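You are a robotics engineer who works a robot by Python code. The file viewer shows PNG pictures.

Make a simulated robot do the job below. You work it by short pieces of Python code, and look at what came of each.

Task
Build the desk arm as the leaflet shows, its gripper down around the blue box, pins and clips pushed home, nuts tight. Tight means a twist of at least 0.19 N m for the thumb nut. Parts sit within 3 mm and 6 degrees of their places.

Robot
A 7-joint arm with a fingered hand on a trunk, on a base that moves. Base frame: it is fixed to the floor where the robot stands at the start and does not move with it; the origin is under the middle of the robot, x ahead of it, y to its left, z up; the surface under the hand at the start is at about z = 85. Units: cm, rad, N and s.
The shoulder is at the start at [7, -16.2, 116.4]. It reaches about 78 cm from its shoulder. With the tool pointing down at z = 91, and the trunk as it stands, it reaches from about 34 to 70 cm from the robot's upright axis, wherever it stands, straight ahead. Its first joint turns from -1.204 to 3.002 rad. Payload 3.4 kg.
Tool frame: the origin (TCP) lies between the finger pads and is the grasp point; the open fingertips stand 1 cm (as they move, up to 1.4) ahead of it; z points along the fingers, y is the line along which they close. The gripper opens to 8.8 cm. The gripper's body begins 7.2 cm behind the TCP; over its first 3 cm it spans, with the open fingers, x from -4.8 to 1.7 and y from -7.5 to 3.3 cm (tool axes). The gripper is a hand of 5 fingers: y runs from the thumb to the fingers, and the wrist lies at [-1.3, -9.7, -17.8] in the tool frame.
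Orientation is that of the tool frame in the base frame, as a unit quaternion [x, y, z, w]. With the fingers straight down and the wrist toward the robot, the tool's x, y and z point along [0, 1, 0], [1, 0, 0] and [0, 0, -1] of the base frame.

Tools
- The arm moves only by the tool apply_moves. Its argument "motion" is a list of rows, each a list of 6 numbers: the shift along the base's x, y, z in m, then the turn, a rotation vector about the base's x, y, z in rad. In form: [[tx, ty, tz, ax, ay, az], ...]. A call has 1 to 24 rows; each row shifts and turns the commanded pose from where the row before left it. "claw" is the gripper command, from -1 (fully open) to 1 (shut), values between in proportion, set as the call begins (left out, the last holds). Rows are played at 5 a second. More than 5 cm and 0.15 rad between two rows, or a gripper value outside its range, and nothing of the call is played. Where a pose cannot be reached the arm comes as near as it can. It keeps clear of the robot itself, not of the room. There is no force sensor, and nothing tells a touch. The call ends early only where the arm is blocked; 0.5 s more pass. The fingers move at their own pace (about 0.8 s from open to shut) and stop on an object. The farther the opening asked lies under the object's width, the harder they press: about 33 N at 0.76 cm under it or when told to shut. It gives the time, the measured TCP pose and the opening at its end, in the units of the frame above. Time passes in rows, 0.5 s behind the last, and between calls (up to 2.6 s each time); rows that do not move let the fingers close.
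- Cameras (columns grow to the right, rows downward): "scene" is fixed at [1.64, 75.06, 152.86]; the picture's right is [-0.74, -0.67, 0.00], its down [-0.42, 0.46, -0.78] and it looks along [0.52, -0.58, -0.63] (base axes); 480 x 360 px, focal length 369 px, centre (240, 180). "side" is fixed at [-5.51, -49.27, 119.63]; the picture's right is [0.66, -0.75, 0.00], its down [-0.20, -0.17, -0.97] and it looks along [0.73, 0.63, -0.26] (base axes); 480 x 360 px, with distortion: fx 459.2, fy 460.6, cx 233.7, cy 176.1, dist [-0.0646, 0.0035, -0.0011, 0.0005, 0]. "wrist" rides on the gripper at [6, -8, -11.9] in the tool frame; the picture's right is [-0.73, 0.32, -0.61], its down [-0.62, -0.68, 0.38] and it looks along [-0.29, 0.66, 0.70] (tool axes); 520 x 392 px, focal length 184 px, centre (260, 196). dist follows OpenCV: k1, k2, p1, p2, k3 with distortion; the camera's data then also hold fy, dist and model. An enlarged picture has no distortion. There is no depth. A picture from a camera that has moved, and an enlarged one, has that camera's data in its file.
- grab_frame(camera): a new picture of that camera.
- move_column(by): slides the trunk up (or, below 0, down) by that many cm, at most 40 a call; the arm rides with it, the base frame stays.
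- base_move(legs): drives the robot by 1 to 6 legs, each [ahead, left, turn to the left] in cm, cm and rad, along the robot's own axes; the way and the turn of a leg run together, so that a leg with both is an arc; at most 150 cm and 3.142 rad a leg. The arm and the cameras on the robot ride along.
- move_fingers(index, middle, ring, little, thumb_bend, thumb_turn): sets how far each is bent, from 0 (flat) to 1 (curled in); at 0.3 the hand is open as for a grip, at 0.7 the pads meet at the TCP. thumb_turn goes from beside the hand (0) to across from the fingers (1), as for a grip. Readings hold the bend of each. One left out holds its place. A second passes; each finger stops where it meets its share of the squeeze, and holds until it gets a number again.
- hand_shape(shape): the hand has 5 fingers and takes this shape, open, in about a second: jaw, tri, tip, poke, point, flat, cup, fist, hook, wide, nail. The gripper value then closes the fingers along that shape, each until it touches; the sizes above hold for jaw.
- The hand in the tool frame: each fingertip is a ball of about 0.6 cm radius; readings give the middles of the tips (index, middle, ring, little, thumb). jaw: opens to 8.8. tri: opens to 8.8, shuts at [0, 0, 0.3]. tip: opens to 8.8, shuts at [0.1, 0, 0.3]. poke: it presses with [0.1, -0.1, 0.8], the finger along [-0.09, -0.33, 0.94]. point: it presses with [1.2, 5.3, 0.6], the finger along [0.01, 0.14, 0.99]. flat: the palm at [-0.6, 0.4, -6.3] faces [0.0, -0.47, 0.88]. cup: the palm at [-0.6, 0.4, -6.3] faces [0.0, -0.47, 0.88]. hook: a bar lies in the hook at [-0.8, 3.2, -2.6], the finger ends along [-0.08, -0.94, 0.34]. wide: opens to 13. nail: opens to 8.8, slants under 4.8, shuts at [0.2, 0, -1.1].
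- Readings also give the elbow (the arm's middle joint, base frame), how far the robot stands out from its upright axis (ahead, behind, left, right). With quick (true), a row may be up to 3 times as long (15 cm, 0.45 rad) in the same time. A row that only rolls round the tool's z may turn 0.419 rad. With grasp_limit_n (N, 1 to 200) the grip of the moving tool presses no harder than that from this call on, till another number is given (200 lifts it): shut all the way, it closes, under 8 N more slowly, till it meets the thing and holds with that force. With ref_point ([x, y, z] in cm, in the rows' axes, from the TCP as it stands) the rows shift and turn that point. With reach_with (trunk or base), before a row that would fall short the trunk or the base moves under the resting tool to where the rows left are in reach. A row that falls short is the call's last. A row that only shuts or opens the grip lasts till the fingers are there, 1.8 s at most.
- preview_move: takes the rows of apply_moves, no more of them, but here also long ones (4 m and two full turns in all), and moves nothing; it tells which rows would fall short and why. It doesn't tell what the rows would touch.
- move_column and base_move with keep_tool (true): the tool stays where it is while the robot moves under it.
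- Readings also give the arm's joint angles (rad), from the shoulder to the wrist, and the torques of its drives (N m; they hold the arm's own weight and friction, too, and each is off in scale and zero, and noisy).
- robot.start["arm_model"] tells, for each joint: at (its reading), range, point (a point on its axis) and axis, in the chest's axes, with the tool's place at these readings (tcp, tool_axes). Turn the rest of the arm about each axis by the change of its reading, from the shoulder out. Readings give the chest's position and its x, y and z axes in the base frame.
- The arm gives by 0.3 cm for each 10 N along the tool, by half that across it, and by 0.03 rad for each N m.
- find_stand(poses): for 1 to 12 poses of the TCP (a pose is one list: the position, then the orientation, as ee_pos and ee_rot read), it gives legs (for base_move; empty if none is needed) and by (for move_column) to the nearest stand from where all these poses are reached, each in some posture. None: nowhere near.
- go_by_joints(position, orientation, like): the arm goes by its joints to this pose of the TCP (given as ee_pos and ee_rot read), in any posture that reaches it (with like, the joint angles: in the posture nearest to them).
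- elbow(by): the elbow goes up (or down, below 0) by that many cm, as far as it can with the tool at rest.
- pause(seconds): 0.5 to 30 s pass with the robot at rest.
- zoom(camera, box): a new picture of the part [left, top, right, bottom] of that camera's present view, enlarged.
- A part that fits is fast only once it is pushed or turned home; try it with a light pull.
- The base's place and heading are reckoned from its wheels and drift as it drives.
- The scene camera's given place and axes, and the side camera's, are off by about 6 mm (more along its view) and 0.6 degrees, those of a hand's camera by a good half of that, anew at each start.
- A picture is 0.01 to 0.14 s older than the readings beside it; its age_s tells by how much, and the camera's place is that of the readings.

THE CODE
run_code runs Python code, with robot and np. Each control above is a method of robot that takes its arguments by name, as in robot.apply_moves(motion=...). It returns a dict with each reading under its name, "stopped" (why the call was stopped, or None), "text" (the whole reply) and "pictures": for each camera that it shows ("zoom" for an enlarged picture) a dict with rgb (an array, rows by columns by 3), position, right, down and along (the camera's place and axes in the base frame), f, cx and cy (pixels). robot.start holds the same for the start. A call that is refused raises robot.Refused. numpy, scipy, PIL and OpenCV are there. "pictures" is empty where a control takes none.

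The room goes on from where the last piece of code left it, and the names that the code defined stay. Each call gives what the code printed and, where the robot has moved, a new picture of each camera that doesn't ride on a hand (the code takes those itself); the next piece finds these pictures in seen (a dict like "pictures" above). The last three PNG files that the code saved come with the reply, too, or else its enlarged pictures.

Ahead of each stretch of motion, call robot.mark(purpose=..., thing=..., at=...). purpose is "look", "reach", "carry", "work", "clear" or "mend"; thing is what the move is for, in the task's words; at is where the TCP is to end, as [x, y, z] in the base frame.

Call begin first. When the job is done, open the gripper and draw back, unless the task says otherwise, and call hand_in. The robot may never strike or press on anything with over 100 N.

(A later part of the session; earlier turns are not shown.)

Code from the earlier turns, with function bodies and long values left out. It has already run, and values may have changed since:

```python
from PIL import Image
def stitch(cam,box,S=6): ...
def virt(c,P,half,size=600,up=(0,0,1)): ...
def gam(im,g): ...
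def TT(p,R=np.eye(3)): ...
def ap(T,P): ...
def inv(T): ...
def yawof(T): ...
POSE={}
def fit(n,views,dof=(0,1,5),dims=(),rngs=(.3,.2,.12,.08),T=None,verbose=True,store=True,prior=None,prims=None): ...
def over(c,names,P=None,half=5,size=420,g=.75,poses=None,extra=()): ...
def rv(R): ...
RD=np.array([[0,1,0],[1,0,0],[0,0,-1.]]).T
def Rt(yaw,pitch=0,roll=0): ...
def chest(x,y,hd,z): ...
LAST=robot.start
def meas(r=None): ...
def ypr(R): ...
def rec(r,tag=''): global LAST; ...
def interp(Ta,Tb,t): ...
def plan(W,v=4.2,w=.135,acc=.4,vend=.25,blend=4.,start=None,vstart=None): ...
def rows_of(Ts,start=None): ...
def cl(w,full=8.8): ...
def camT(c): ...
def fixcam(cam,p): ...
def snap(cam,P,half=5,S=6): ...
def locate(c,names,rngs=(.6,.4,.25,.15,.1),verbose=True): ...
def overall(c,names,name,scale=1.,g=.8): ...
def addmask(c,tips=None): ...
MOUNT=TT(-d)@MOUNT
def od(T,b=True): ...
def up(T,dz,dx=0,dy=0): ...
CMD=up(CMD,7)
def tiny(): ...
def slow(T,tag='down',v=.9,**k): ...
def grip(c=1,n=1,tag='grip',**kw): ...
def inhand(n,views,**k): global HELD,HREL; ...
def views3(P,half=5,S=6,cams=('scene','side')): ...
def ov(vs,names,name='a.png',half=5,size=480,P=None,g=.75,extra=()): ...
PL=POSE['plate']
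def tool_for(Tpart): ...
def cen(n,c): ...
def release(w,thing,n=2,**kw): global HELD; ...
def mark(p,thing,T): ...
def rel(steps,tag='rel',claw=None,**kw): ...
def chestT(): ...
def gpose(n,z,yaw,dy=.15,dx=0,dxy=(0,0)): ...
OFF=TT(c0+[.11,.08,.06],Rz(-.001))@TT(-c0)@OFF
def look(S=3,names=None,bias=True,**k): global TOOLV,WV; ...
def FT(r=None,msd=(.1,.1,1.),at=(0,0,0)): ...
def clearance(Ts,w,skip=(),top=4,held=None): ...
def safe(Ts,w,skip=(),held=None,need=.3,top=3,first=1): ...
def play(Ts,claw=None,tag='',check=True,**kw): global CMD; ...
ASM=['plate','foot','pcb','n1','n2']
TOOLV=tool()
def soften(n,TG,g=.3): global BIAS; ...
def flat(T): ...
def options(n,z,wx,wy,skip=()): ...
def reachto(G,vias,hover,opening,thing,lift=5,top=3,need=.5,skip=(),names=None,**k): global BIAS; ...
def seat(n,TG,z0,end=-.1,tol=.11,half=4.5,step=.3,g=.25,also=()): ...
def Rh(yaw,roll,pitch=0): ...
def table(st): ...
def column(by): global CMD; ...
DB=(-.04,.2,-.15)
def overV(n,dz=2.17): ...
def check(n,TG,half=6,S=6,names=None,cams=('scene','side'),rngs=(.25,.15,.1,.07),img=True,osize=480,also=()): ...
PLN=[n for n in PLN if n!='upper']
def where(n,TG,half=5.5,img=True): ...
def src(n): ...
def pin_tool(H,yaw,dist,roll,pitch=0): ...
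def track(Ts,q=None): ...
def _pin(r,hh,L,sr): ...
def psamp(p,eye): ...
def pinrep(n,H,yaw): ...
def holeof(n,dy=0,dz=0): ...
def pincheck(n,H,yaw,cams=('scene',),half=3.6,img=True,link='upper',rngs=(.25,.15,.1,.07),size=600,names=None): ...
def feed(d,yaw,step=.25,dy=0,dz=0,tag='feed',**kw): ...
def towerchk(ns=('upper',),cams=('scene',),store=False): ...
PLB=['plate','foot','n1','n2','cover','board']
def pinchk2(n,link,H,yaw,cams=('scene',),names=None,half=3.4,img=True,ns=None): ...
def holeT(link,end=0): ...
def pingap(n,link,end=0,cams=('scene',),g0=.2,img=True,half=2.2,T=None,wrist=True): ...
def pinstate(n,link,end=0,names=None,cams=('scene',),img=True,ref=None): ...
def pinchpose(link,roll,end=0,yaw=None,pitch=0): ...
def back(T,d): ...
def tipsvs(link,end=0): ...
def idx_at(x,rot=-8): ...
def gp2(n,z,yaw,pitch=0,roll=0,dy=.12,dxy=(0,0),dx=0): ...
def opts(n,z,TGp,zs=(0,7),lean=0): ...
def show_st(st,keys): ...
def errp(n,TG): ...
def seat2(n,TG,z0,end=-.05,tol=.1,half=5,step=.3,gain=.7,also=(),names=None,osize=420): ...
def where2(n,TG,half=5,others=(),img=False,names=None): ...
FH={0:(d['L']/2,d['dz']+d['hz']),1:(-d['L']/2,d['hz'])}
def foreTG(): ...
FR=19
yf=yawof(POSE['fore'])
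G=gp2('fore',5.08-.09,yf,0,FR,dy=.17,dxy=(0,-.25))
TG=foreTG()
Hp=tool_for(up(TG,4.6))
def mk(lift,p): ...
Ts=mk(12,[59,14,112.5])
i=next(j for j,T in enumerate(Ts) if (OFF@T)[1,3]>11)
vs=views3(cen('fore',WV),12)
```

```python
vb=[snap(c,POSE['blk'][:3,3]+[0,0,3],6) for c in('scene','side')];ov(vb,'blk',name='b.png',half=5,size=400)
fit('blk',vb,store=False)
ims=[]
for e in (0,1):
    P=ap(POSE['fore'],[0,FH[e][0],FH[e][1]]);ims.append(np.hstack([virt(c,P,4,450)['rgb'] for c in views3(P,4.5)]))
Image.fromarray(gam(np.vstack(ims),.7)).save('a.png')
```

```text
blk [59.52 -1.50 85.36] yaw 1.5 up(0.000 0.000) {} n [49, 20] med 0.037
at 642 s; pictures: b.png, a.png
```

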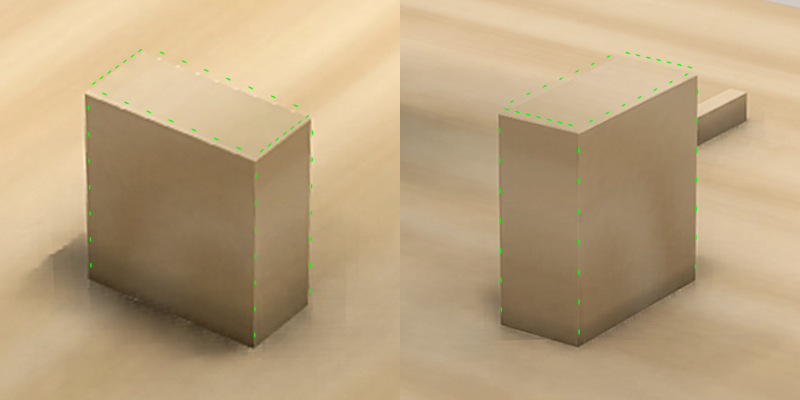

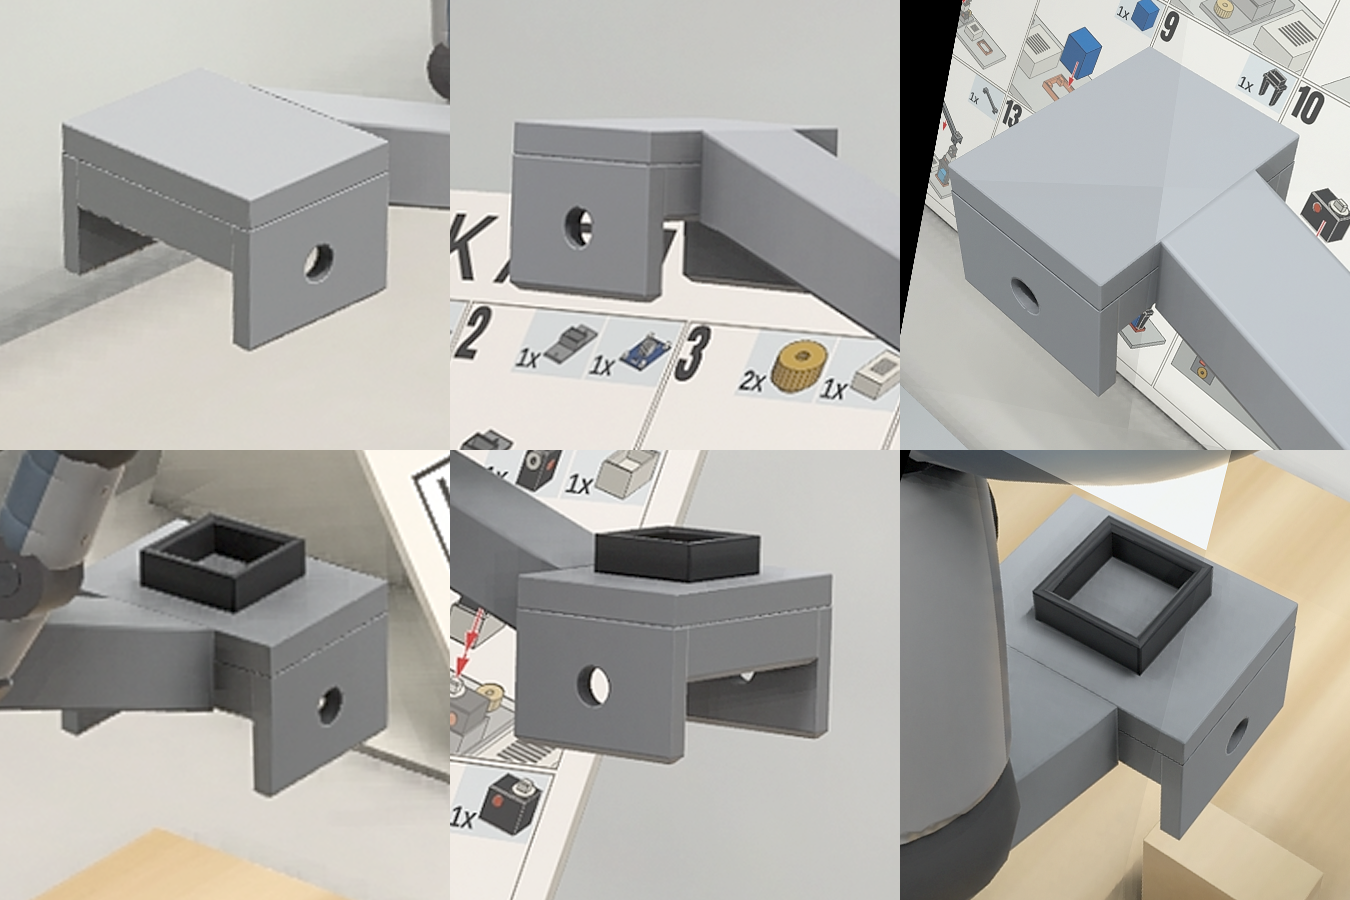

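```python
BIAS=(np.array([-.05,.3,0]),np.eye(3));Hp=tool_for(up(TG,4.4))
Ts=plan([od(up(Hp,2.6,1,-4)),od(up(Hp,1.2)),od(Hp)],blend=5,vend=.12,acc=.3,v=3.6,w=.12,vstart=.5);safe(Ts,2.2,(),'fore',need=1.5)
play(Ts,tag='carry')
def ends(TG):
    for e,v in ((0,'V1'),(1,'V2')):
        p=ap(POSE['fore'],[0,FH[e][0],FH[e][1]]);q=ap(POSE[v],[0,0,3.48]);print('   end',v,np.round(PL[:3,:3].T@(p-q),3),end='')
    print('  rot',np.round(np.degrees(rv((inv(TG)@POSE['fore'])[:3,:3])),2))
def fcheck(img=True,towers=False,rngs=(.3,.2,.12,.08)):
    look(names=PLB+['upper','grip','blue','br1','br2']);vs=views3(cen('fore',WV),12.5);inhand('fore',vs,rngs=rngs)
    if towers:
        for v in('V1','V2'):
            T=fit(v,views3(cen(v,WV),4.5),dof=range(6),store=False,verbose=False);dd=inv(POSE[v])@T;print('  ',v,'moved',np.round(dd[:3,3],2),np.round(np.degrees(rv(dd[:3,:3])),1))
    ends(TG);print('  ',FT(),[LAST['fingertips'][i] for i in(0,1,4)])
    if img:
        ims=[]
        for e,v in ((0,'V1'),(1,'V2')):
            P=ap(POSE[v],[0,0,4.3]);ims.append(np.hstack([over(c,['fore',v],P=P,half=4.5,size=420) for c in vs]))
        Image.fromarray(np.vstack(ims)).save('a.png')
    else: tiny()
    return vs
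vs=fcheck(towers=True)
```

```text
clear [(2.35, 'V2', 10, [-8.0, -2.5, 2.6]), (2.37, 'V1', 10, [10.8, -2.5, 2.8]), (5.34, 'br2', 10, [-11.4, 2.2, 1.6])]
carry[12] t=645.8 pos [ 50.8   43.54 110.09] ypr [ 4.8  1.  17.8] w 1.62 
   err [ 0.04  0.3  -0.12] [-0.001  0.004 -0.001] elbow [ 52.  16. 139.] q [ 1.84  0.49 -2.15  2.14  0.78 -1.29  2.5 ]
locate: n 812 med 0.019 d [-0.07  0.09  0.04] [ 0.002  0.003 -0.001]
tool [ 51.04  42.69 110.  ] [ 4.    0.85 17.91] bias [-0.03  0.4  -0.08] [ 0.001  0.007 -0.002]
fore [50.94 43.07 104.68] yaw 4.3 up(-0.016 -0.003) {} n [226, 217, 188] med 0.015
   in hand [-1.27 -0.16  5.17] tilt [-0.002  0.306]
   V1 moved [-0.03  0.04 -0.01] [ 0.7  0.5 -0.1]
   V2 moved [-0.04  0.02  0.01] [0.1 0.3 0.9]
   end V1 [-0.052  0.015  4.283]   end V2 [0.028 0.092 4.234]  rot [ 0.12 -0.95 -0.04]
   F [-0.3 -1.4  0.5] M [-0.11  0.04  0.14] [[0.77, 1.29, 0.39], [-0.73, 1.27, 0.33], [0.02, -1.6, 0.14]]
at 646 s; pictures: scene, side, a.png
```

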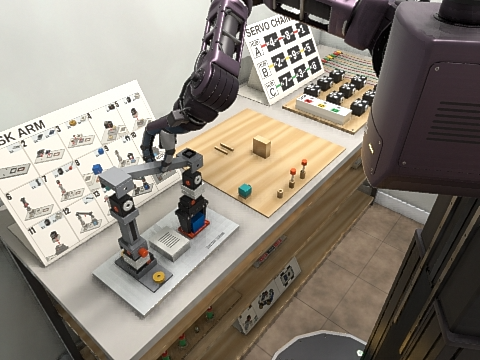

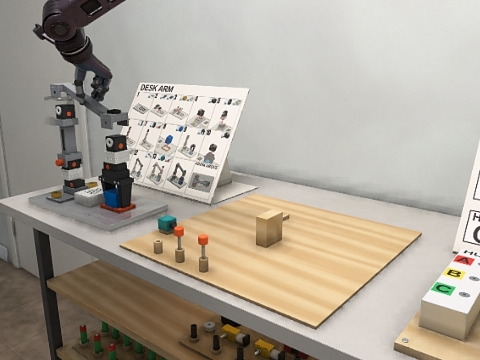

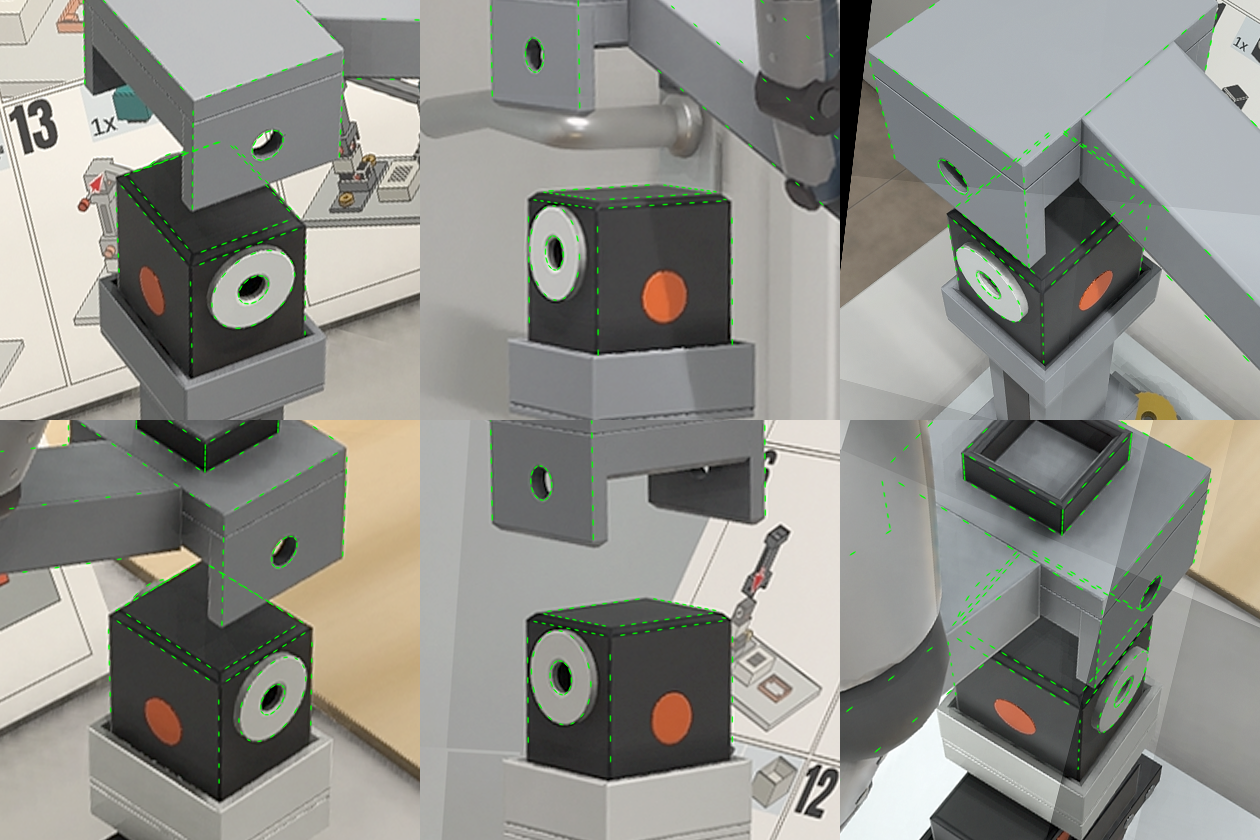

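```python
rel([(0.01,-.03,-.4),(0,0,-.5),(0,0,-.5),(0,0,-.35)],tag='align')
vs=fcheck(img=False)
```

```text
align[4] t=646.9 pos [ 50.7   43.58 108.43] ypr [ 4.8  1.  17.8] w 1.67 
   err [-0.07  0.37 -0.03] [-0.001  0.004 -0.001] elbow [ 52.  16. 138.] q [ 1.79  0.48 -2.16  2.13  0.74 -1.29  2.51]
locate: n 804 med 0.020 d [ 0.03 -0.13  0.08] [ 0.002  0.004 -0.002]
tool [ 51.05  42.51 108.38] [ 3.98  0.8  17.9 ] bias [-0.04  0.24  0.05] [ 0.001  0.007 -0.003]
fore [50.94 42.77 103.08] yaw 2.6 up(-0.015 0.025) {} n [230, 213, 194] med 0.013
   in hand [-1.37 -0.16  5.13] tilt [0.001 0.332]
   end V1 [ 0.226 -0.095  2.433]   end V2 [-0.253 -0.161  2.877]  rot [-1.46 -0.77 -1.75]
   F [-0.4 -2.2  0.6] M [-0.03  0.03  0.14] [[0.77, 1.29, 0.39], [-0.73, 1.27, 0.33], [-0.01, -1.63, 0.33]]
at 647 s; pictures: scene, side, t.png
```

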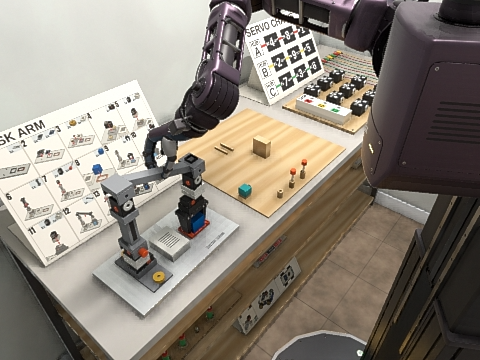

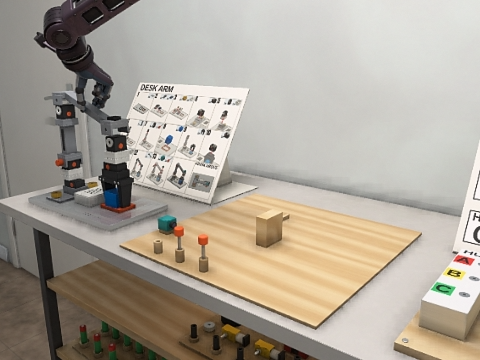

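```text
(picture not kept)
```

```python
def fcorr(dz=0,g=.85,steps=1,tag='align',roty=False):
    p=[ap(POSE['fore'],[0,FH[e][0],FH[e][1]]) for e in(0,1)];q=[ap(POSE[v],[0,0,3.48]) for v in('V1','V2')];Rp=PL[:3,:3]
    a=Rp.T@(p[0]-p[1]);b=Rp.T@(q[0]-q[1]);rz=np.arctan2(a[0],a[1])-np.arctan2(b[0],b[1]);rx=np.arctan2(b[2],b[1])-np.arctan2(a[2],a[1])
    ry=-rv((inv(TG)@POSE['fore'])[:3,:3])[1] if roty else 0
    w=np.array([rx,ry,rz+ry*b[2]/b[1]])*g;m=Rp.T@((p[0]+p[1])/2-TOOLV[:3,3]);e=Rp.T@((p[0]+p[1])/2-(q[0]+q[1])/2)
    t=-g*e*[1,1,0]-np.cross(w,m);print('corr',np.round(t,2),np.round(np.degrees(w),2))
    rel([tuple(t+[0,0,dz/steps])+tuple(np.degrees(w))]+[(0,0,dz/steps)]*(steps-1),tag=tag,check=False)
fcorr(-.05);vs=fcheck(img=False)
```

```text
corr [ 0.02  0.09 -0.01] [1.15 0.   1.29]
align[1] t=647.5 pos [ 50.69  43.54 108.34] ypr [ 6.   1.1 18.7] w 1.67 
   err [-0.09  0.24 -0.06] [-0.005  0.001 -0.001] elbow [ 52.  15. 138.] q [ 1.79  0.5  -2.17  2.14  0.7  -1.27  2.51]
locate: n 794 med 0.019 d [ 0.06 -0.1   0.03] [ 0.004  0.001 -0.001]
tool [ 51.07  42.5  108.23] [ 5.22  1.11 18.92] bias [-0.03  0.14 -0.03] [-0.001  0.002 -0.003]
fore [50.97 42.86 102.94] yaw 3.8 up(-0.018 0.004) {} n [230, 217, 194] med 0.015
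   in hand [-1.36 -0.17  5.13] tilt [0.001 0.33 ]
   end V1 [ 0.036 -0.139  2.473]   end V2 [-0.026 -0.104  2.556]  rot [-0.3  -1.03 -0.52]
   F [ 0.3 -1.7 -0.1] M [ 0.   -0.02  0.13] [[0.77, 1.29, 0.39], [-0.73, 1.27, 0.33], [-0.01, -1.63, 0.33]]
at 648 s; pictures: scene, side, t.png
```

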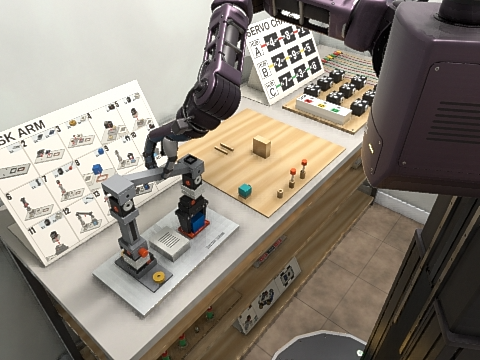

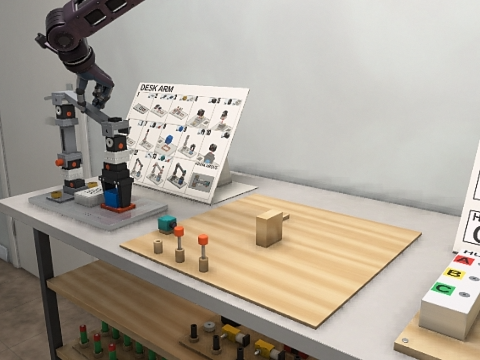

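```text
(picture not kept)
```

```python
rel([(0,.07,-.2),(0,0,-.25),(0,0,-.3),(0,0,-.35)],tag='insert')
vs=fcheck(img=True,towers=True)
```

```text
insert[4] t=648.7 pos [ 50.8   43.56 107.25] ypr [ 6.1  1.3 18.8] w 1.67 
   err [ 0.03  0.19 -0.05] [-0.004 -0.001  0.001] elbow [ 52.  16. 137.] q [ 1.76  0.49 -2.17  2.12  0.67 -1.27  2.52]
locate: n 778 med 0.018 d [-0.07  0.06  0.06] [ 0.001  0.003 -0.002]
tool [ 51.05  42.68 107.18] [ 5.33  1.1  18.86] bias [-0.04  0.26  0.01] [-0.002  0.002 -0.001]
fore [50.95 43.03 101.88] yaw 3.9 up(-0.018 0.009) {} n [227, 220, 194] med 0.013
   in hand [-1.38 -0.17  5.12] tilt [0.002 0.333]
   V1 moved [ 0.01 -0.02  0.01] [-0.8 -0.2  0.7]
   V2 moved [-0.03  0.    0.01] [-0.4  0.2  1.2]
   end V1 [0.015 0.056 1.377]   end V2 [-0.025  0.066  1.542]  rot [-0.57 -0.97 -0.43]
   F [-0.3 -2.2  0.9] M [-0.06  0.04  0.15] [[0.77, 1.29, 0.39], [-0.73, 1.27, 0.33], [-0.01, -1.63, 0.33]]
at 649 s; pictures: scene, side, a.png
```

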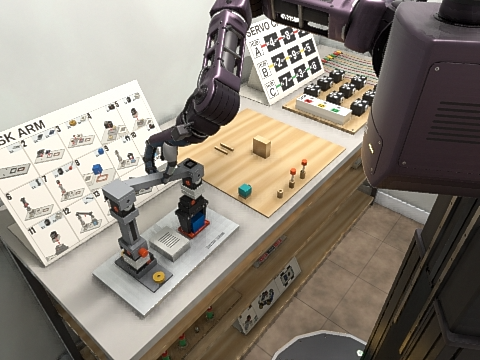

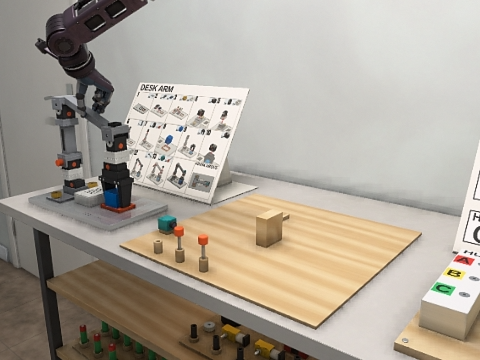

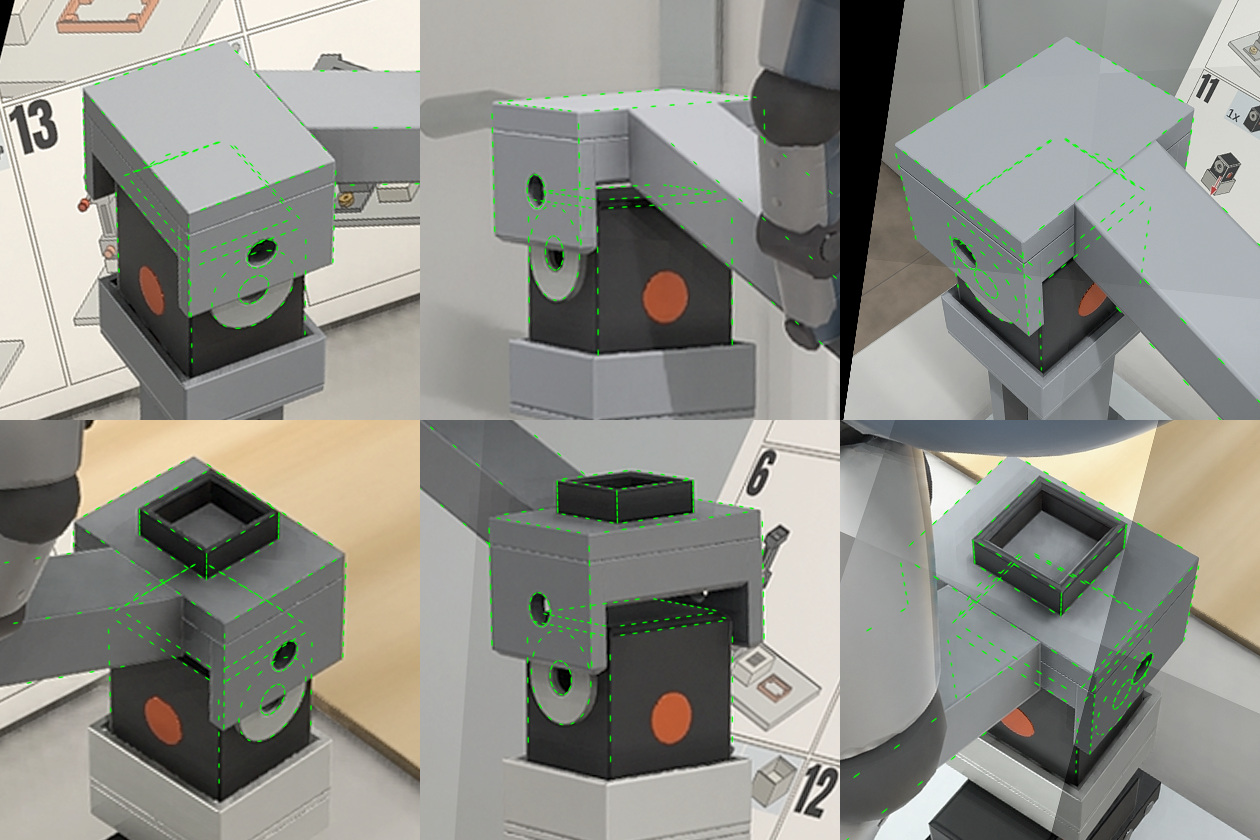

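```python
rel([(0,-.02,-.2),(0,0,-.25),(0,0,-.25),(0,0,-.3),(0,0,-.3),(0,0,-.22)],tag='insert')
vs=fcheck(img=True,towers=False)
```

```text
insert[6] t=650.2 pos [ 50.67  43.65 105.81] ypr [ 6.   1.3 18.7] w 1.70 
   err [-0.1   0.3   0.03] [-0.005 -0.002 -0.001] elbow [ 52.  17. 136.] q [ 1.73  0.48 -2.19  2.1   0.63 -1.26  2.54]
locate: n 743 med 0.019 d [ 0.08 -0.08  0.07] [0.003 0.002 0.   ]
tool [ 51.07  42.63 105.74] [ 5.34  1.21 18.87] bias [-0.02  0.23  0.1 ] [-0.002  0.    -0.   ]
fore [50.98 43.02 100.46] yaw 3.9 up(-0.019 0.001) {} n [229, 221, 194] med 0.014
   in hand [-1.34 -0.16  5.12] tilt [0.002 0.326]
   end V1 [ 0.038 -0.003  0.02 ]   end V2 [-0.     0.047  0.055]  rot [-0.15 -1.09 -0.46]
   F [ 0.  -1.3  1.9] M [-0.07 -0.03  0.12] [[0.77, 1.29, 0.39], [-0.73, 1.27, 0.33], [0.11, -1.58, 0.31]]
at 650 s; pictures: scene, side, a.png
```

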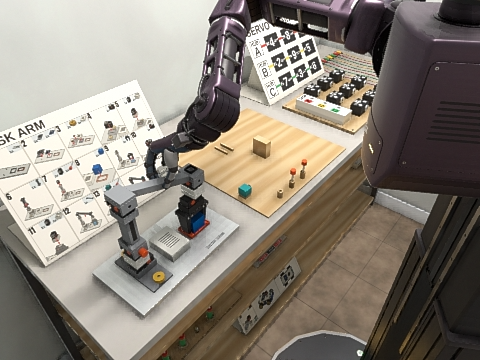

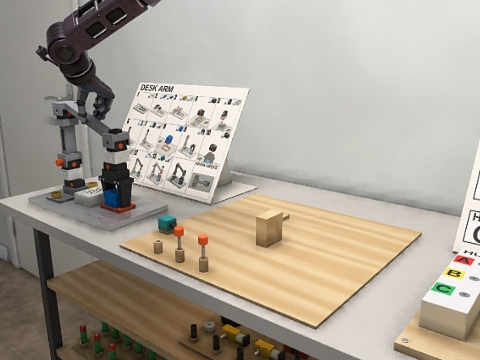

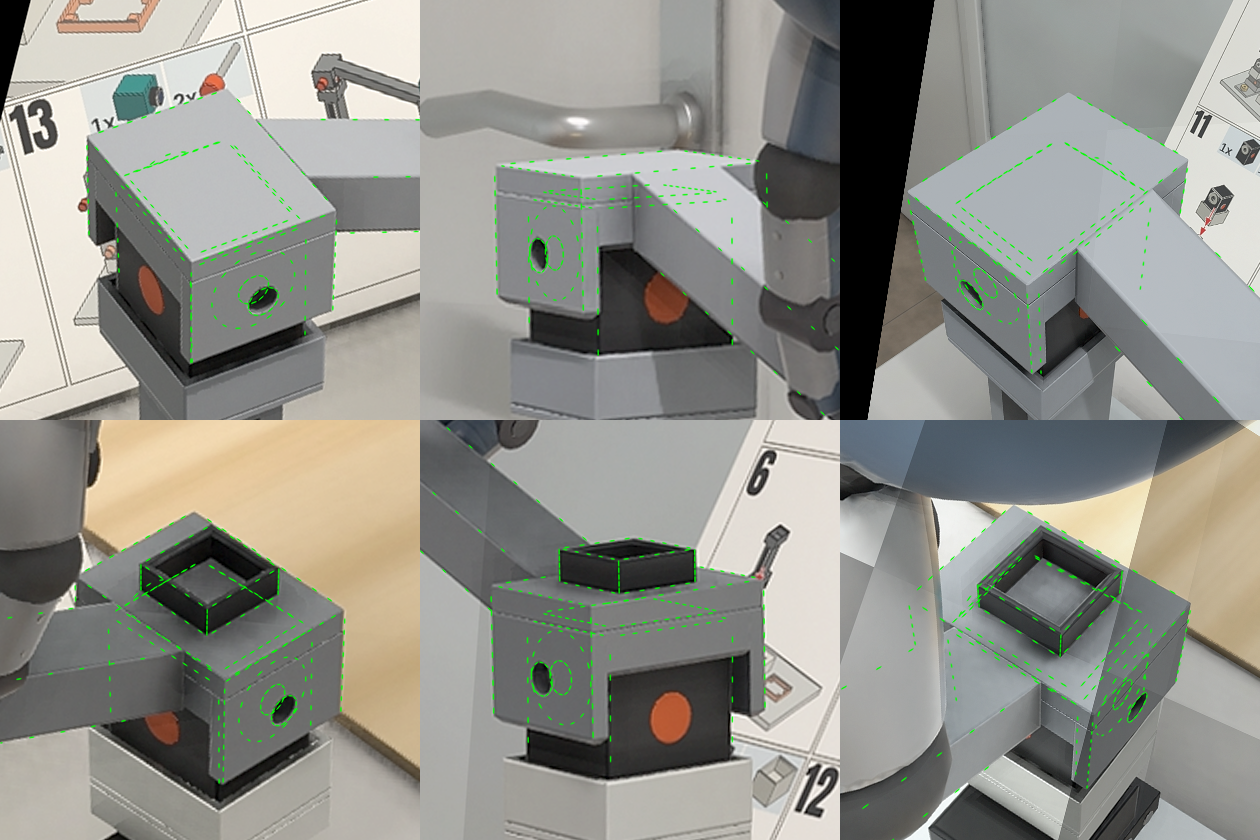

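```python
rel([(0,0,-.15),(0,0,-.1),(0,0,0),(0,0,.12)],tag='press',check=False)
release(3.8,'forearm',n=1,grasp_limit_n=10)
ASM.append('fore')
look(names=PLB+['upper','grip','blue','br1','br2']);vs=views3(cen('fore',WV),12.5);fit('fore',vs,dof=range(6));ends(TG)
PLN.append('fore')
for q in ('upper','br2','grip'): fit(q,views3(cen(q,WV),7),dof=range(6))
ims=[]
for e in (0,1):
    P=holeT('fore',e)[:3,3];ims.append(np.hstack([virt(c,P,.9,400)['rgb'] for c in views3(P,2)]))
Image.fromarray(gam(np.vstack(ims),.6)).save('a.png')
for e in (0,1): print(np.round(holeT('fore',e)[:3,3],2))
```

```text
press[4] t=651.3 pos [ 50.66  43.68 105.76] ypr [ 6.   1.3 18.7] w 1.73 
   err [-0.11  0.33  0.11] [-0.005 -0.002 -0.001] elbow [ 52.  16. 136.] q [ 1.72  0.48 -2.19  2.1   0.63 -1.26  2.54]
open[1] t=652.8 pos [ 50.71  43.67 105.6 ] ypr [ 6.1  1.3 18.8] w 3.83 
   tips [[0.81, 2.46, 0.33], [-0.71, 2.48, 0.24], [0.02, -2.62, 0.31]]
locate: n 739 med 0.019 d [-0.03 -0.04  0.04] [ 0.002  0.002 -0.002]
tool [ 51.    42.69 105.5 ] [ 5.34  1.13 18.89] bias [-0.09  0.29 -0.01] [-0.002  0.001 -0.   ]
fore [50.86 43.03 100.41] yaw 4.2 up(0.001 0.002) {} n [226, 215, 197] med 0.013
   end V1 [ 0.01   0.008 -0.018]   end V2 [-0.042  0.063  0.002]  rot [-0.1   0.06 -0.14]
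upper [50.24 51.99 93.74] yaw 3.6 up(0.000 0.000) {} n [143, 131, 120] med 0.013
br2 [51.53 34.01 97.19] yaw 6.0 up(-0.008 0.000) {} n [63, 61, 34] med 0.012
grip [51.46 34.94 86.30] yaw 4.3 up(-0.000 -0.001) {} n [133, 129, 92] med 0.012
[ 47.88  51.86 107.27]
[ 49.18  33.87 101.67]
at 653 s; pictures: scene, side, a.png
```

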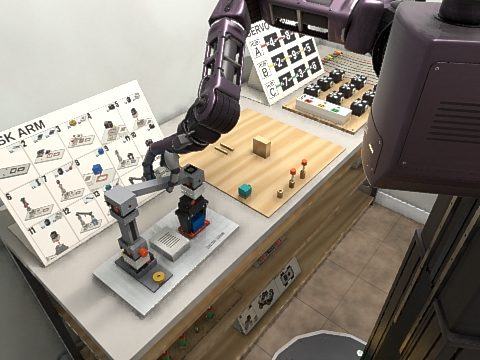

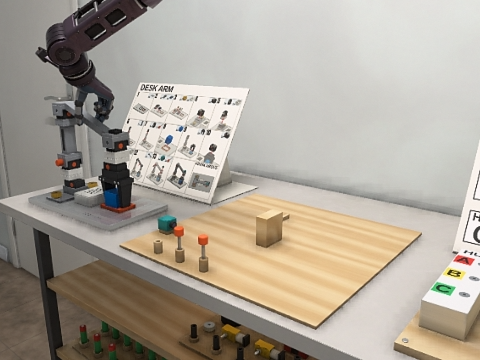

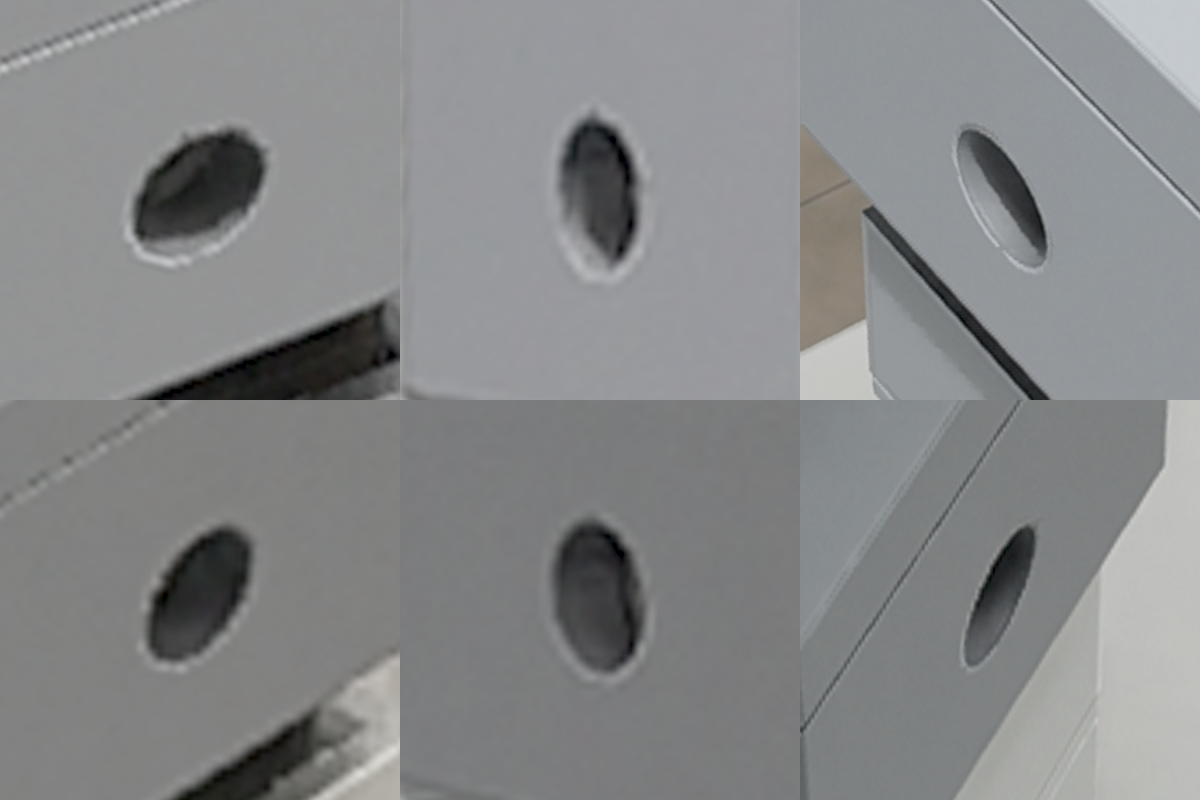

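```python
HE=holeT('fore',0)[:3,3];HW=holeT('fore',1)[:3,3];HY=4.2
BIAS=(np.array(DB),np.eye(3))
HREL=TT([-.15,.05,-.12],RD.T)
def thin(Ts,n): 
    idx=np.unique(np.round(np.linspace(0,len(Ts)-1,n)).astype(int));return [Ts[i] for i in idx]
G=gpose('p2',-.12,104,.05)
T1=plan([up(CMD,6),od(TT([50,24,111],Rt(55,0,5))),od(up(G,8)),od(up(G,2.8))],blend=6,vend=.12,acc=.3,w=.145,v=4.6)
print(len(T1),robot.preview_move(motion=rows_of(T1))['text'].split('\n')[0],[(a[0],a[1]) for a in clearance([OFF@T for T in T1[1:]],2.9,(),3)]);k1=track(T1+[od(G)]);print(np.round(k1[-1],2))
for nm,H,mp in (('elbow',HE,[44,33,106]),('wrist',HW,[43,20,99])):
  for roll in (-80,-100,-115):
    Ht=pin_tool(H,HY,7.8,roll);mid=interp(G,Ht,.28);mid[:3,3]=mp
    T2=plan([od(up(G,6.6)),od(mid),od(Ht)],start=od(G),blend=6,vend=.12,acc=.2,v=3.8,w=.12)+[od(pin_tool(H,HY,q,roll)) for q in(4,0)]
    seq=thin(T1,8)[1:]+[od(G)]+thin(T2[:-2],14)+T2[-2:]
    k=track(T2,k1[-1,:7]);HELD='p2'
    print(nm,roll,robot.preview_move(motion=rows_of(seq))['text'][:130].split('\n')[0],'| maxq4 %.2f err %.3f'%(k[:,3].max(),k[:,7].max()),np.round(k[-3,:7],2),[(a[0],a[1]) for a in clearance([OFF@T for T in T2[3:-2]],1.4,('h2',),2,'p2')]);HELD=None
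tiny()
```

```text
18 every row is in reach [(2.27, 'p2'), (2.44, 'fore'), (3.14, 'p3')]
[ 1.53  1.65 -2.54  1.94  2.31 -0.43 -1.82  0.  ]
elbow -80 would fall short: row 14, 15, 16, 17, 18, 19, 20, 21, 22, 23 (row 14: joint 4 at its end (1 is at the shoulder); short by 4.4 cm a | maxq4 2.48 err 0.072 [-0.11 -0.12 -0.85  1.82 -1.56 -0.67 -0.16] [(2.32, 'fore'), (2.79, 'V2')]
elbow -100 would fall short: row 14, 15, 16, 17, 18, 19, 20, 21, 22, 23, 24 (row 14: joint 4 at its end (1 is at the shoulder); short by 2.5  | maxq4 2.48 err 0.382 [ 1.93 -0.37 -2.54  2.02  0.43 -1.38  1.08] [(2.31, 'fore'), (2.81, 'V2')]
elbow -115 would fall short: row 19, 20, 21, 22, 23, 24 (row 19: the arm would meet the robot's body; short by 3.2 cm and 0.192 rad; another  | maxq4 2.48 err 0.275 [ 1.92 -0.37 -2.46  2.01  0.56 -1.38  0.81] [(2.23, 'fore'), (2.8, 'V2')]
wrist -80 would fall short: row 14, 15, 16, 17, 18, 19, 20 (row 14: joint 4 at its end (1 is at the shoulder); short by 0.8 cm and 0.035 rad | maxq4 2.48 err 0.070 [ 0.2   0.65 -1.53  2.08 -1.47 -1.38  0.29] [(2.77, 'fore'), (3.21, 'br2')]
wrist -100 would fall short: row 14, 15, 16, 17, 18, 19, 20, 21, 22, 23, 24 (row 14: joint 4 at its end (1 is at the shoulder); short by 1.5  | maxq4 2.48 err 0.120 [ 0.22  0.66 -1.52  2.21 -1.21 -1.38 -0.15] [(2.78, 'fore'), (3.24, 'br2')]
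wrist -115 would fall short: row 14, 15, 16, 17, 18, 19, 20, 21, 22, 23, 24 (row 14: joint 4 at its end (1 is at the shoulder); short by 1.9  | maxq4 2.48 err 0.147 [ 0.13  0.62 -1.37  2.28 -1.04 -1.37 -0.54] [(2.79, 'fore'), (3.25, 'br2')]
at 653 s; pictures: scene, side, t.png
```

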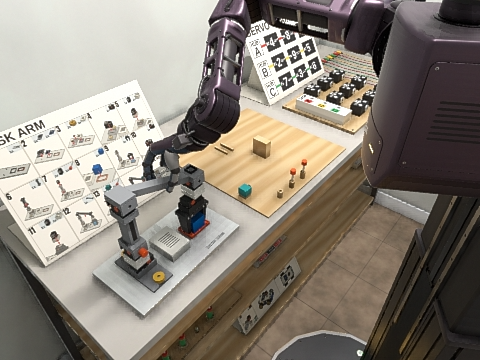

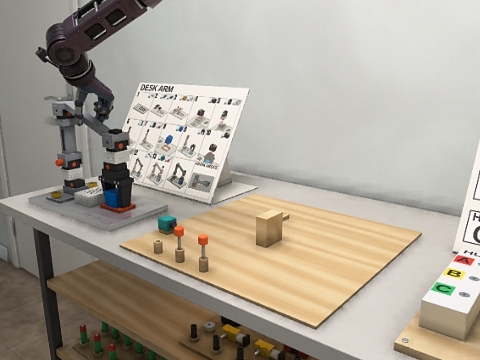

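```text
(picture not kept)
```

```python
Tc0=chestT();print(np.round(Tc0[:3,3],2),LAST['robot x, y, heading'],LAST['trunk travel left (down, up)'])
def chain(st,pin,H,roll,py=104,mp=None,verbose=False):
    global HELD
    Tn=chest(*st);X=Tc0@inv(Tn)      # world pose -> equivalent pose at the present stand
    G=gpose(pin,-.12,py,.05);S=up(CMD,6)
    T1=plan([X@od(up(G,9)),X@od(G)],start=S,blend=6,vend=.3,acc=.5,w=.145,v=4.6)
    Ht=pin_tool(H,HY,7.8,roll);mid=interp(G,Ht,.4);mid[:3,3]=(G[:3,3]+Ht[:3,3])/2+[0,0,3.5] if mp is None else mp
    T2=plan([od(up(G,6.6)),od(mid),od(Ht)],start=od(G),blend=6,vend=.12,acc=.2,v=3.8,w=.12)+[od(pin_tool(H,HY,q,roll)) for q in(4,0)];T2=[X@T for T in T2]
    seq=[S]+thin(T1,7)[1:]+thin(T2[:-2],14)+T2[-2:];k1=track([S]+T1);k=track(T2,k1[-1,:7])
    t=robot.preview_move(motion=rows_of(seq))['text'][:110].split('\n')[0]
    print(st,pin,roll,t,'| maxq4 %.2f err %.3f'%(k[:,3].max(),k[:,7].max()),np.round(k1[-1,:7],2),np.round(k[-3,:7],2))
for st in [(-3,20.2,33.3,133.4),(-6,20.2,33.3,133.4),(-3,12,33.3,133.4),(-6,12,33.3,133.4),(-6,12,33.3,127),(0,5,33.3,133.4)]:
    chain(st,'p2',HE,-100);chain(st,'p3',HW,-100)
tiny()
```

```text
[  7.24  20.4  133.2 ] [6.83, 20.23, 0.581] [-81.8, 12.2]
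(-3, 20.2, 33.3, 133.4) p2 -100 every row is in reach | maxq4 2.37 err 0.000 [ 1.55  1.4  -2.52  1.55  2.76 -0.62 -2.09] [ 0.77  0.29 -1.51  1.83 -0.67 -1.37 -0.18]
(-3, 20.2, 33.3, 133.4) p3 -100 every row is in reach | maxq4 2.38 err 0.000 [ 1.53  1.47 -2.54  1.43  2.82 -0.77 -2.24] [ 0.69  0.8  -1.78  2.11 -0.96 -1.38  0.15]
(-6, 20.2, 33.3, 133.4) p2 -100 every row is in reach | maxq4 2.28 err 0.000 [ 1.48  1.33 -2.44  1.41  2.83 -0.71 -2.13] [ 0.96  0.33 -1.68  1.79 -0.56 -1.38 -0.01]
(-6, 20.2, 33.3, 133.4) p3 -100 every row is in reach | maxq4 2.30 err 0.000 [ 1.32  1.4  -2.29  1.28  2.83 -0.86 -2.23] [ 0.86  0.81 -1.92  2.06 -0.89 -1.38  0.27]
(-3, 12, 33.3, 133.4) p2 -100 every row is in reach | maxq4 2.22 err 0.000 [ 1.44  1.27 -2.35  1.65  2.6  -0.47 -1.81] [ 0.98  0.05 -1.67  1.48 -0.51 -1.35 -0.  ]
(-3, 12, 33.3, 133.4) p3 -100 every row is in reach | maxq4 2.33 err 0.000 [ 1.53  1.35 -2.49  1.58  2.74 -0.57 -2.03] [ 0.75  0.56 -1.72  1.94 -0.82 -1.38  0.08]
(-6, 12, 33.3, 133.4) p2 -100 every row is in reach | maxq4 2.12 err 0.000 [ 1.38  1.23 -2.25  1.51  2.64 -0.57 -1.84] [ 1.24  0.03 -1.99  1.44 -0.27 -1.38  0.3 ]
(-6, 12, 33.3, 133.4) p3 -100 every row is in reach | maxq4 2.24 err 0.000 [ 1.49  1.29 -2.45  1.44  2.83 -0.66 -2.08] [ 0.91  0.58 -1.86  1.89 -0.75 -1.38  0.21]
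(-6, 12, 33.3, 127) p2 -100 every row is in reach | maxq4 2.22 err 0.003 [ 1.78  1.32 -2.49  1.68  2.47 -0.64 -1.61] [ 1.81 -0.28 -2.54  1.6   0.3  -1.38  0.86]
(-6, 12, 33.3, 127) p3 -100 every row is in reach | maxq4 2.39 err 0.000 [ 1.84  1.45 -2.54  1.61  2.47 -0.77 -1.73] [ 0.91  0.65 -1.69  2.1  -0.65 -1.38 -0.  ]
(0, 5, 33.3, 133.4) p2 -100 every row is in reach | maxq4 2.17 err 0.000 [ 1.38  1.16 -2.25  1.79  2.22 -0.3  -1.33] [ 1.36 -0.37 -2.27  1.11  0.07 -1.35  0.5 ]
(0, 5, 33.3, 133.4) p3 -100 every row is in reach | maxq4 2.31 err 0.000 [ 1.45  1.28 -2.37  1.78  2.47 -0.37 -1.67] [ 0.72  0.33 -1.64  1.77 -0.79 -1.38 -0.02]
at 653 s; pictures: scene, side, t.png
```

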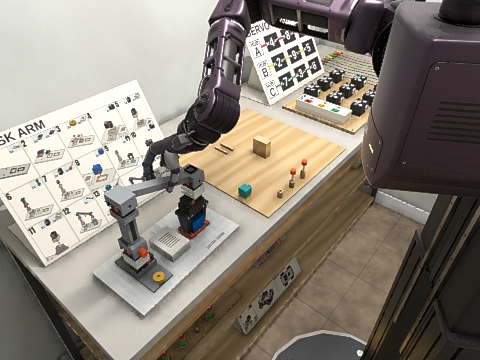

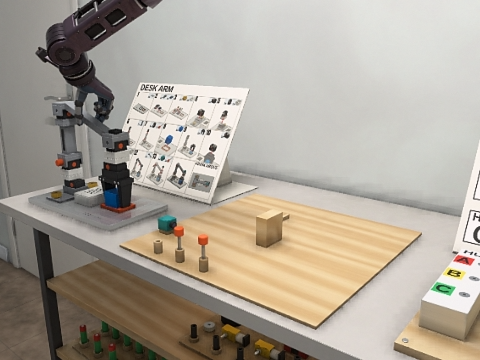

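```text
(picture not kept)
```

```python
G=gpose('p2',-.12,104,.05);mark('reach','elbow pin',G)
Ts=plan([back(CMD,7.5)],vend=.4,acc=.4);safe(Ts,3.8,(),need=.3,first=0);play(Ts,tag='clear')
r=rec(robot.base_move(legs=[[-13,0,0]]),'base');print(r['robot x, y, heading'],r['chest position'],r['stopped'])
CMD=meas()
w=addmask(fixcam('wrist',stitch('wrist',[0,0,330,392-392/3*.11],3)))
nm=['plate','foot','n1','n2','cover','board','upper','grip','blue','br2','fore','cam']
w2=locate(w,nm,rngs=(1.2,.9,.6,.4,.25,.15,.1));overall(w2,nm,'a.png',.8)
Tv=camT(w2)@inv(MOUNT);print(np.round(Tv[:3,3]-(OFF@meas())[:3,3],2),np.round(rv(Tv[:3,:3]@(OFF@meas())[:3,:3].T),4))
```

```text
clear [(0.69, 'fore', 0, [0.0, -2.5, 0.2]), (6.28, 'V2', 0, [-3.7, 2.3, -4.2]), (7.05, 'upper', 0, [0.7, 2.5, 0.3])]
clear[4] t=654.1 pos [ 50.6   41.09 112.75] ypr [ 6.   1.2 18.9] w 3.83 
   err [-0.28  0.18  0.01] [-0.001 -0.001 -0.002] elbow [ 52.  12. 141.] q [ 1.92  0.59 -2.15  2.25  0.79 -1.28  2.46]
base t=655.8 pos [ 39.31  33.94 112.78] ypr [ 6.3  1.3 18.8] w 3.83 
[-4.21, 13.28, 0.584] [-3.9, 13.03, 133.31] None
locate: n 1009 med 0.018 shift [0.31 0.07 0.07] rot [ 0.002  0.002 -0.002]
[0.28 0.08 0.05] [ 0.002  0.002 -0.002]
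at 656 s; pictures: scene, side, a.png
```

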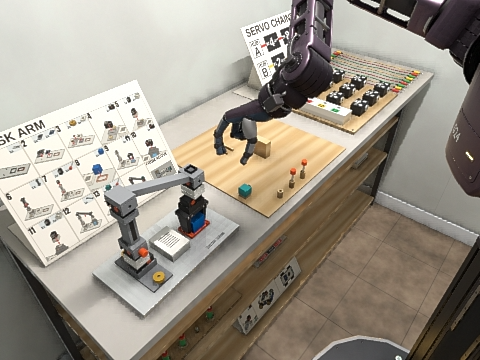

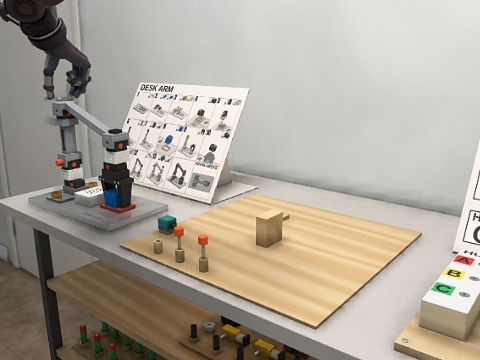

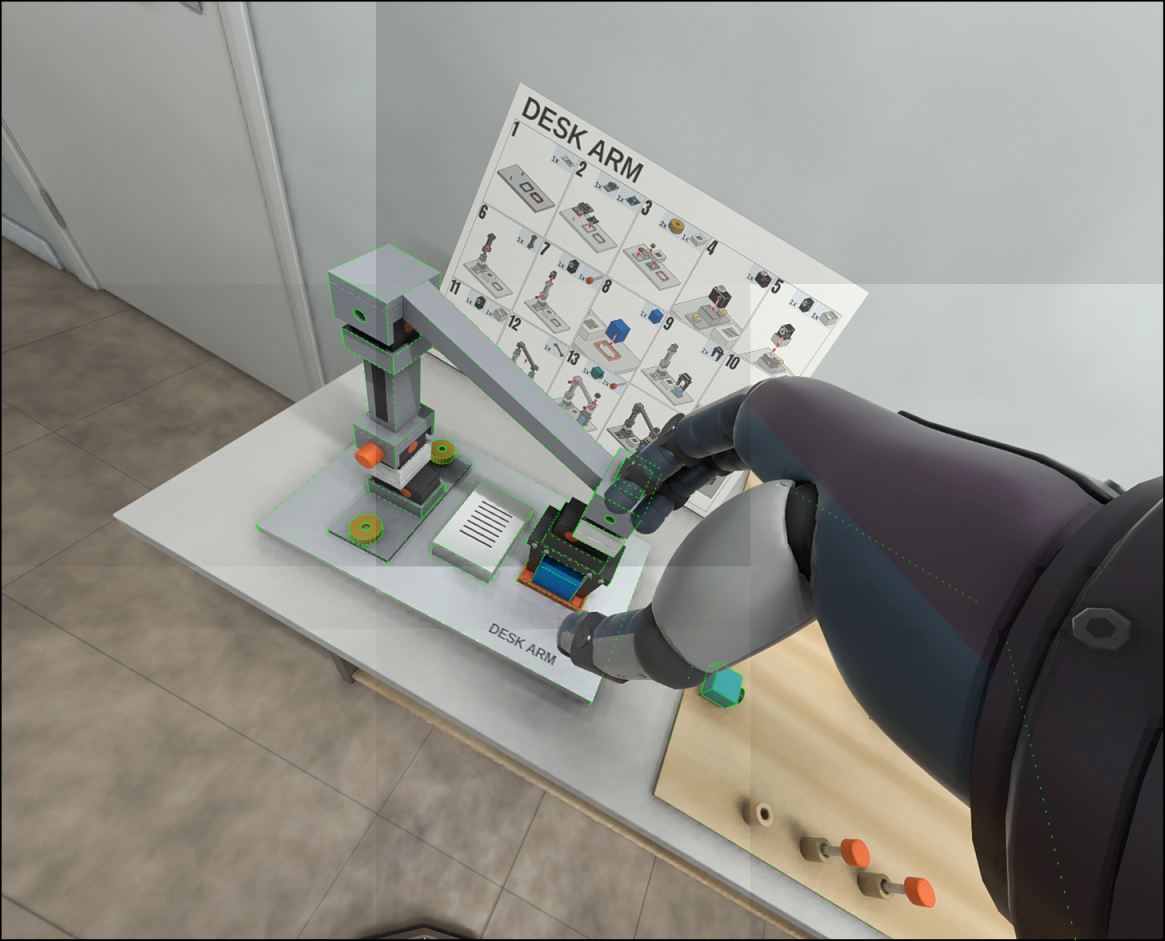

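```python
OFF=up(OFF,0,.24,.06);BIAS=(np.array([0,0,0.]),np.eye(3));HELD=None
G=gpose('p2',-.12,104,.05)
Ts=plan([od(up(G,8.5)),od(up(G,3.0))],blend=6,vend=.12,acc=.3,w=.145,v=4.6);safe(Ts,2.9,(),need=1.5)
play(Ts,claw=cl(2.9),tag='reach');look();print('to go',np.round(G[:3,3]-TOOLV[:3,3],2))
vs=views3(POSE['p2'][:3,3]-[0,0,1.5],3.2);fit('p2',vs,dof=range(5));ov(vs,'p2',half=3,size=400,P=POSE['p2'][:3,3]-[0,0,1.5])
```

```text
clear [(2.33, 'p2', 15, [0.0, -2.0, 0.2]), (3.32, 'p3', 15, [0.0, -2.0, 0.2]), (5.99, 'h2', 15, [0.0, -2.0, 0.2])]
reach[17] t=660.3 pos [43.21  6.15 94.51] ypr [104.7  -0.1   0. ] w 3.05 
   err [ 0.29  0.08 -0.1 ] [-0.002 -0.001  0.   ] elbow [ 34. -17. 130.] q [ 1.42  1.38 -2.17  1.7   2.35 -0.59 -1.59]
locate: n 1045 med 0.024 d [-0.19 -0.03  0.11] [ 0.     0.002 -0.003]
tool [43.13  5.33 94.48] [103.84  -0.06   0.12] bias [0.1  0.04 0.01] [-0.002  0.001 -0.003]
to go [-0.1  -0.05 -3.01]
p2 [43.04 5.22 91.61] yaw 2.8 up(-0.002 -0.006) {} n [61, 64, 49] med 0.009
at 660 s; pictures: scene, side, a.png
```

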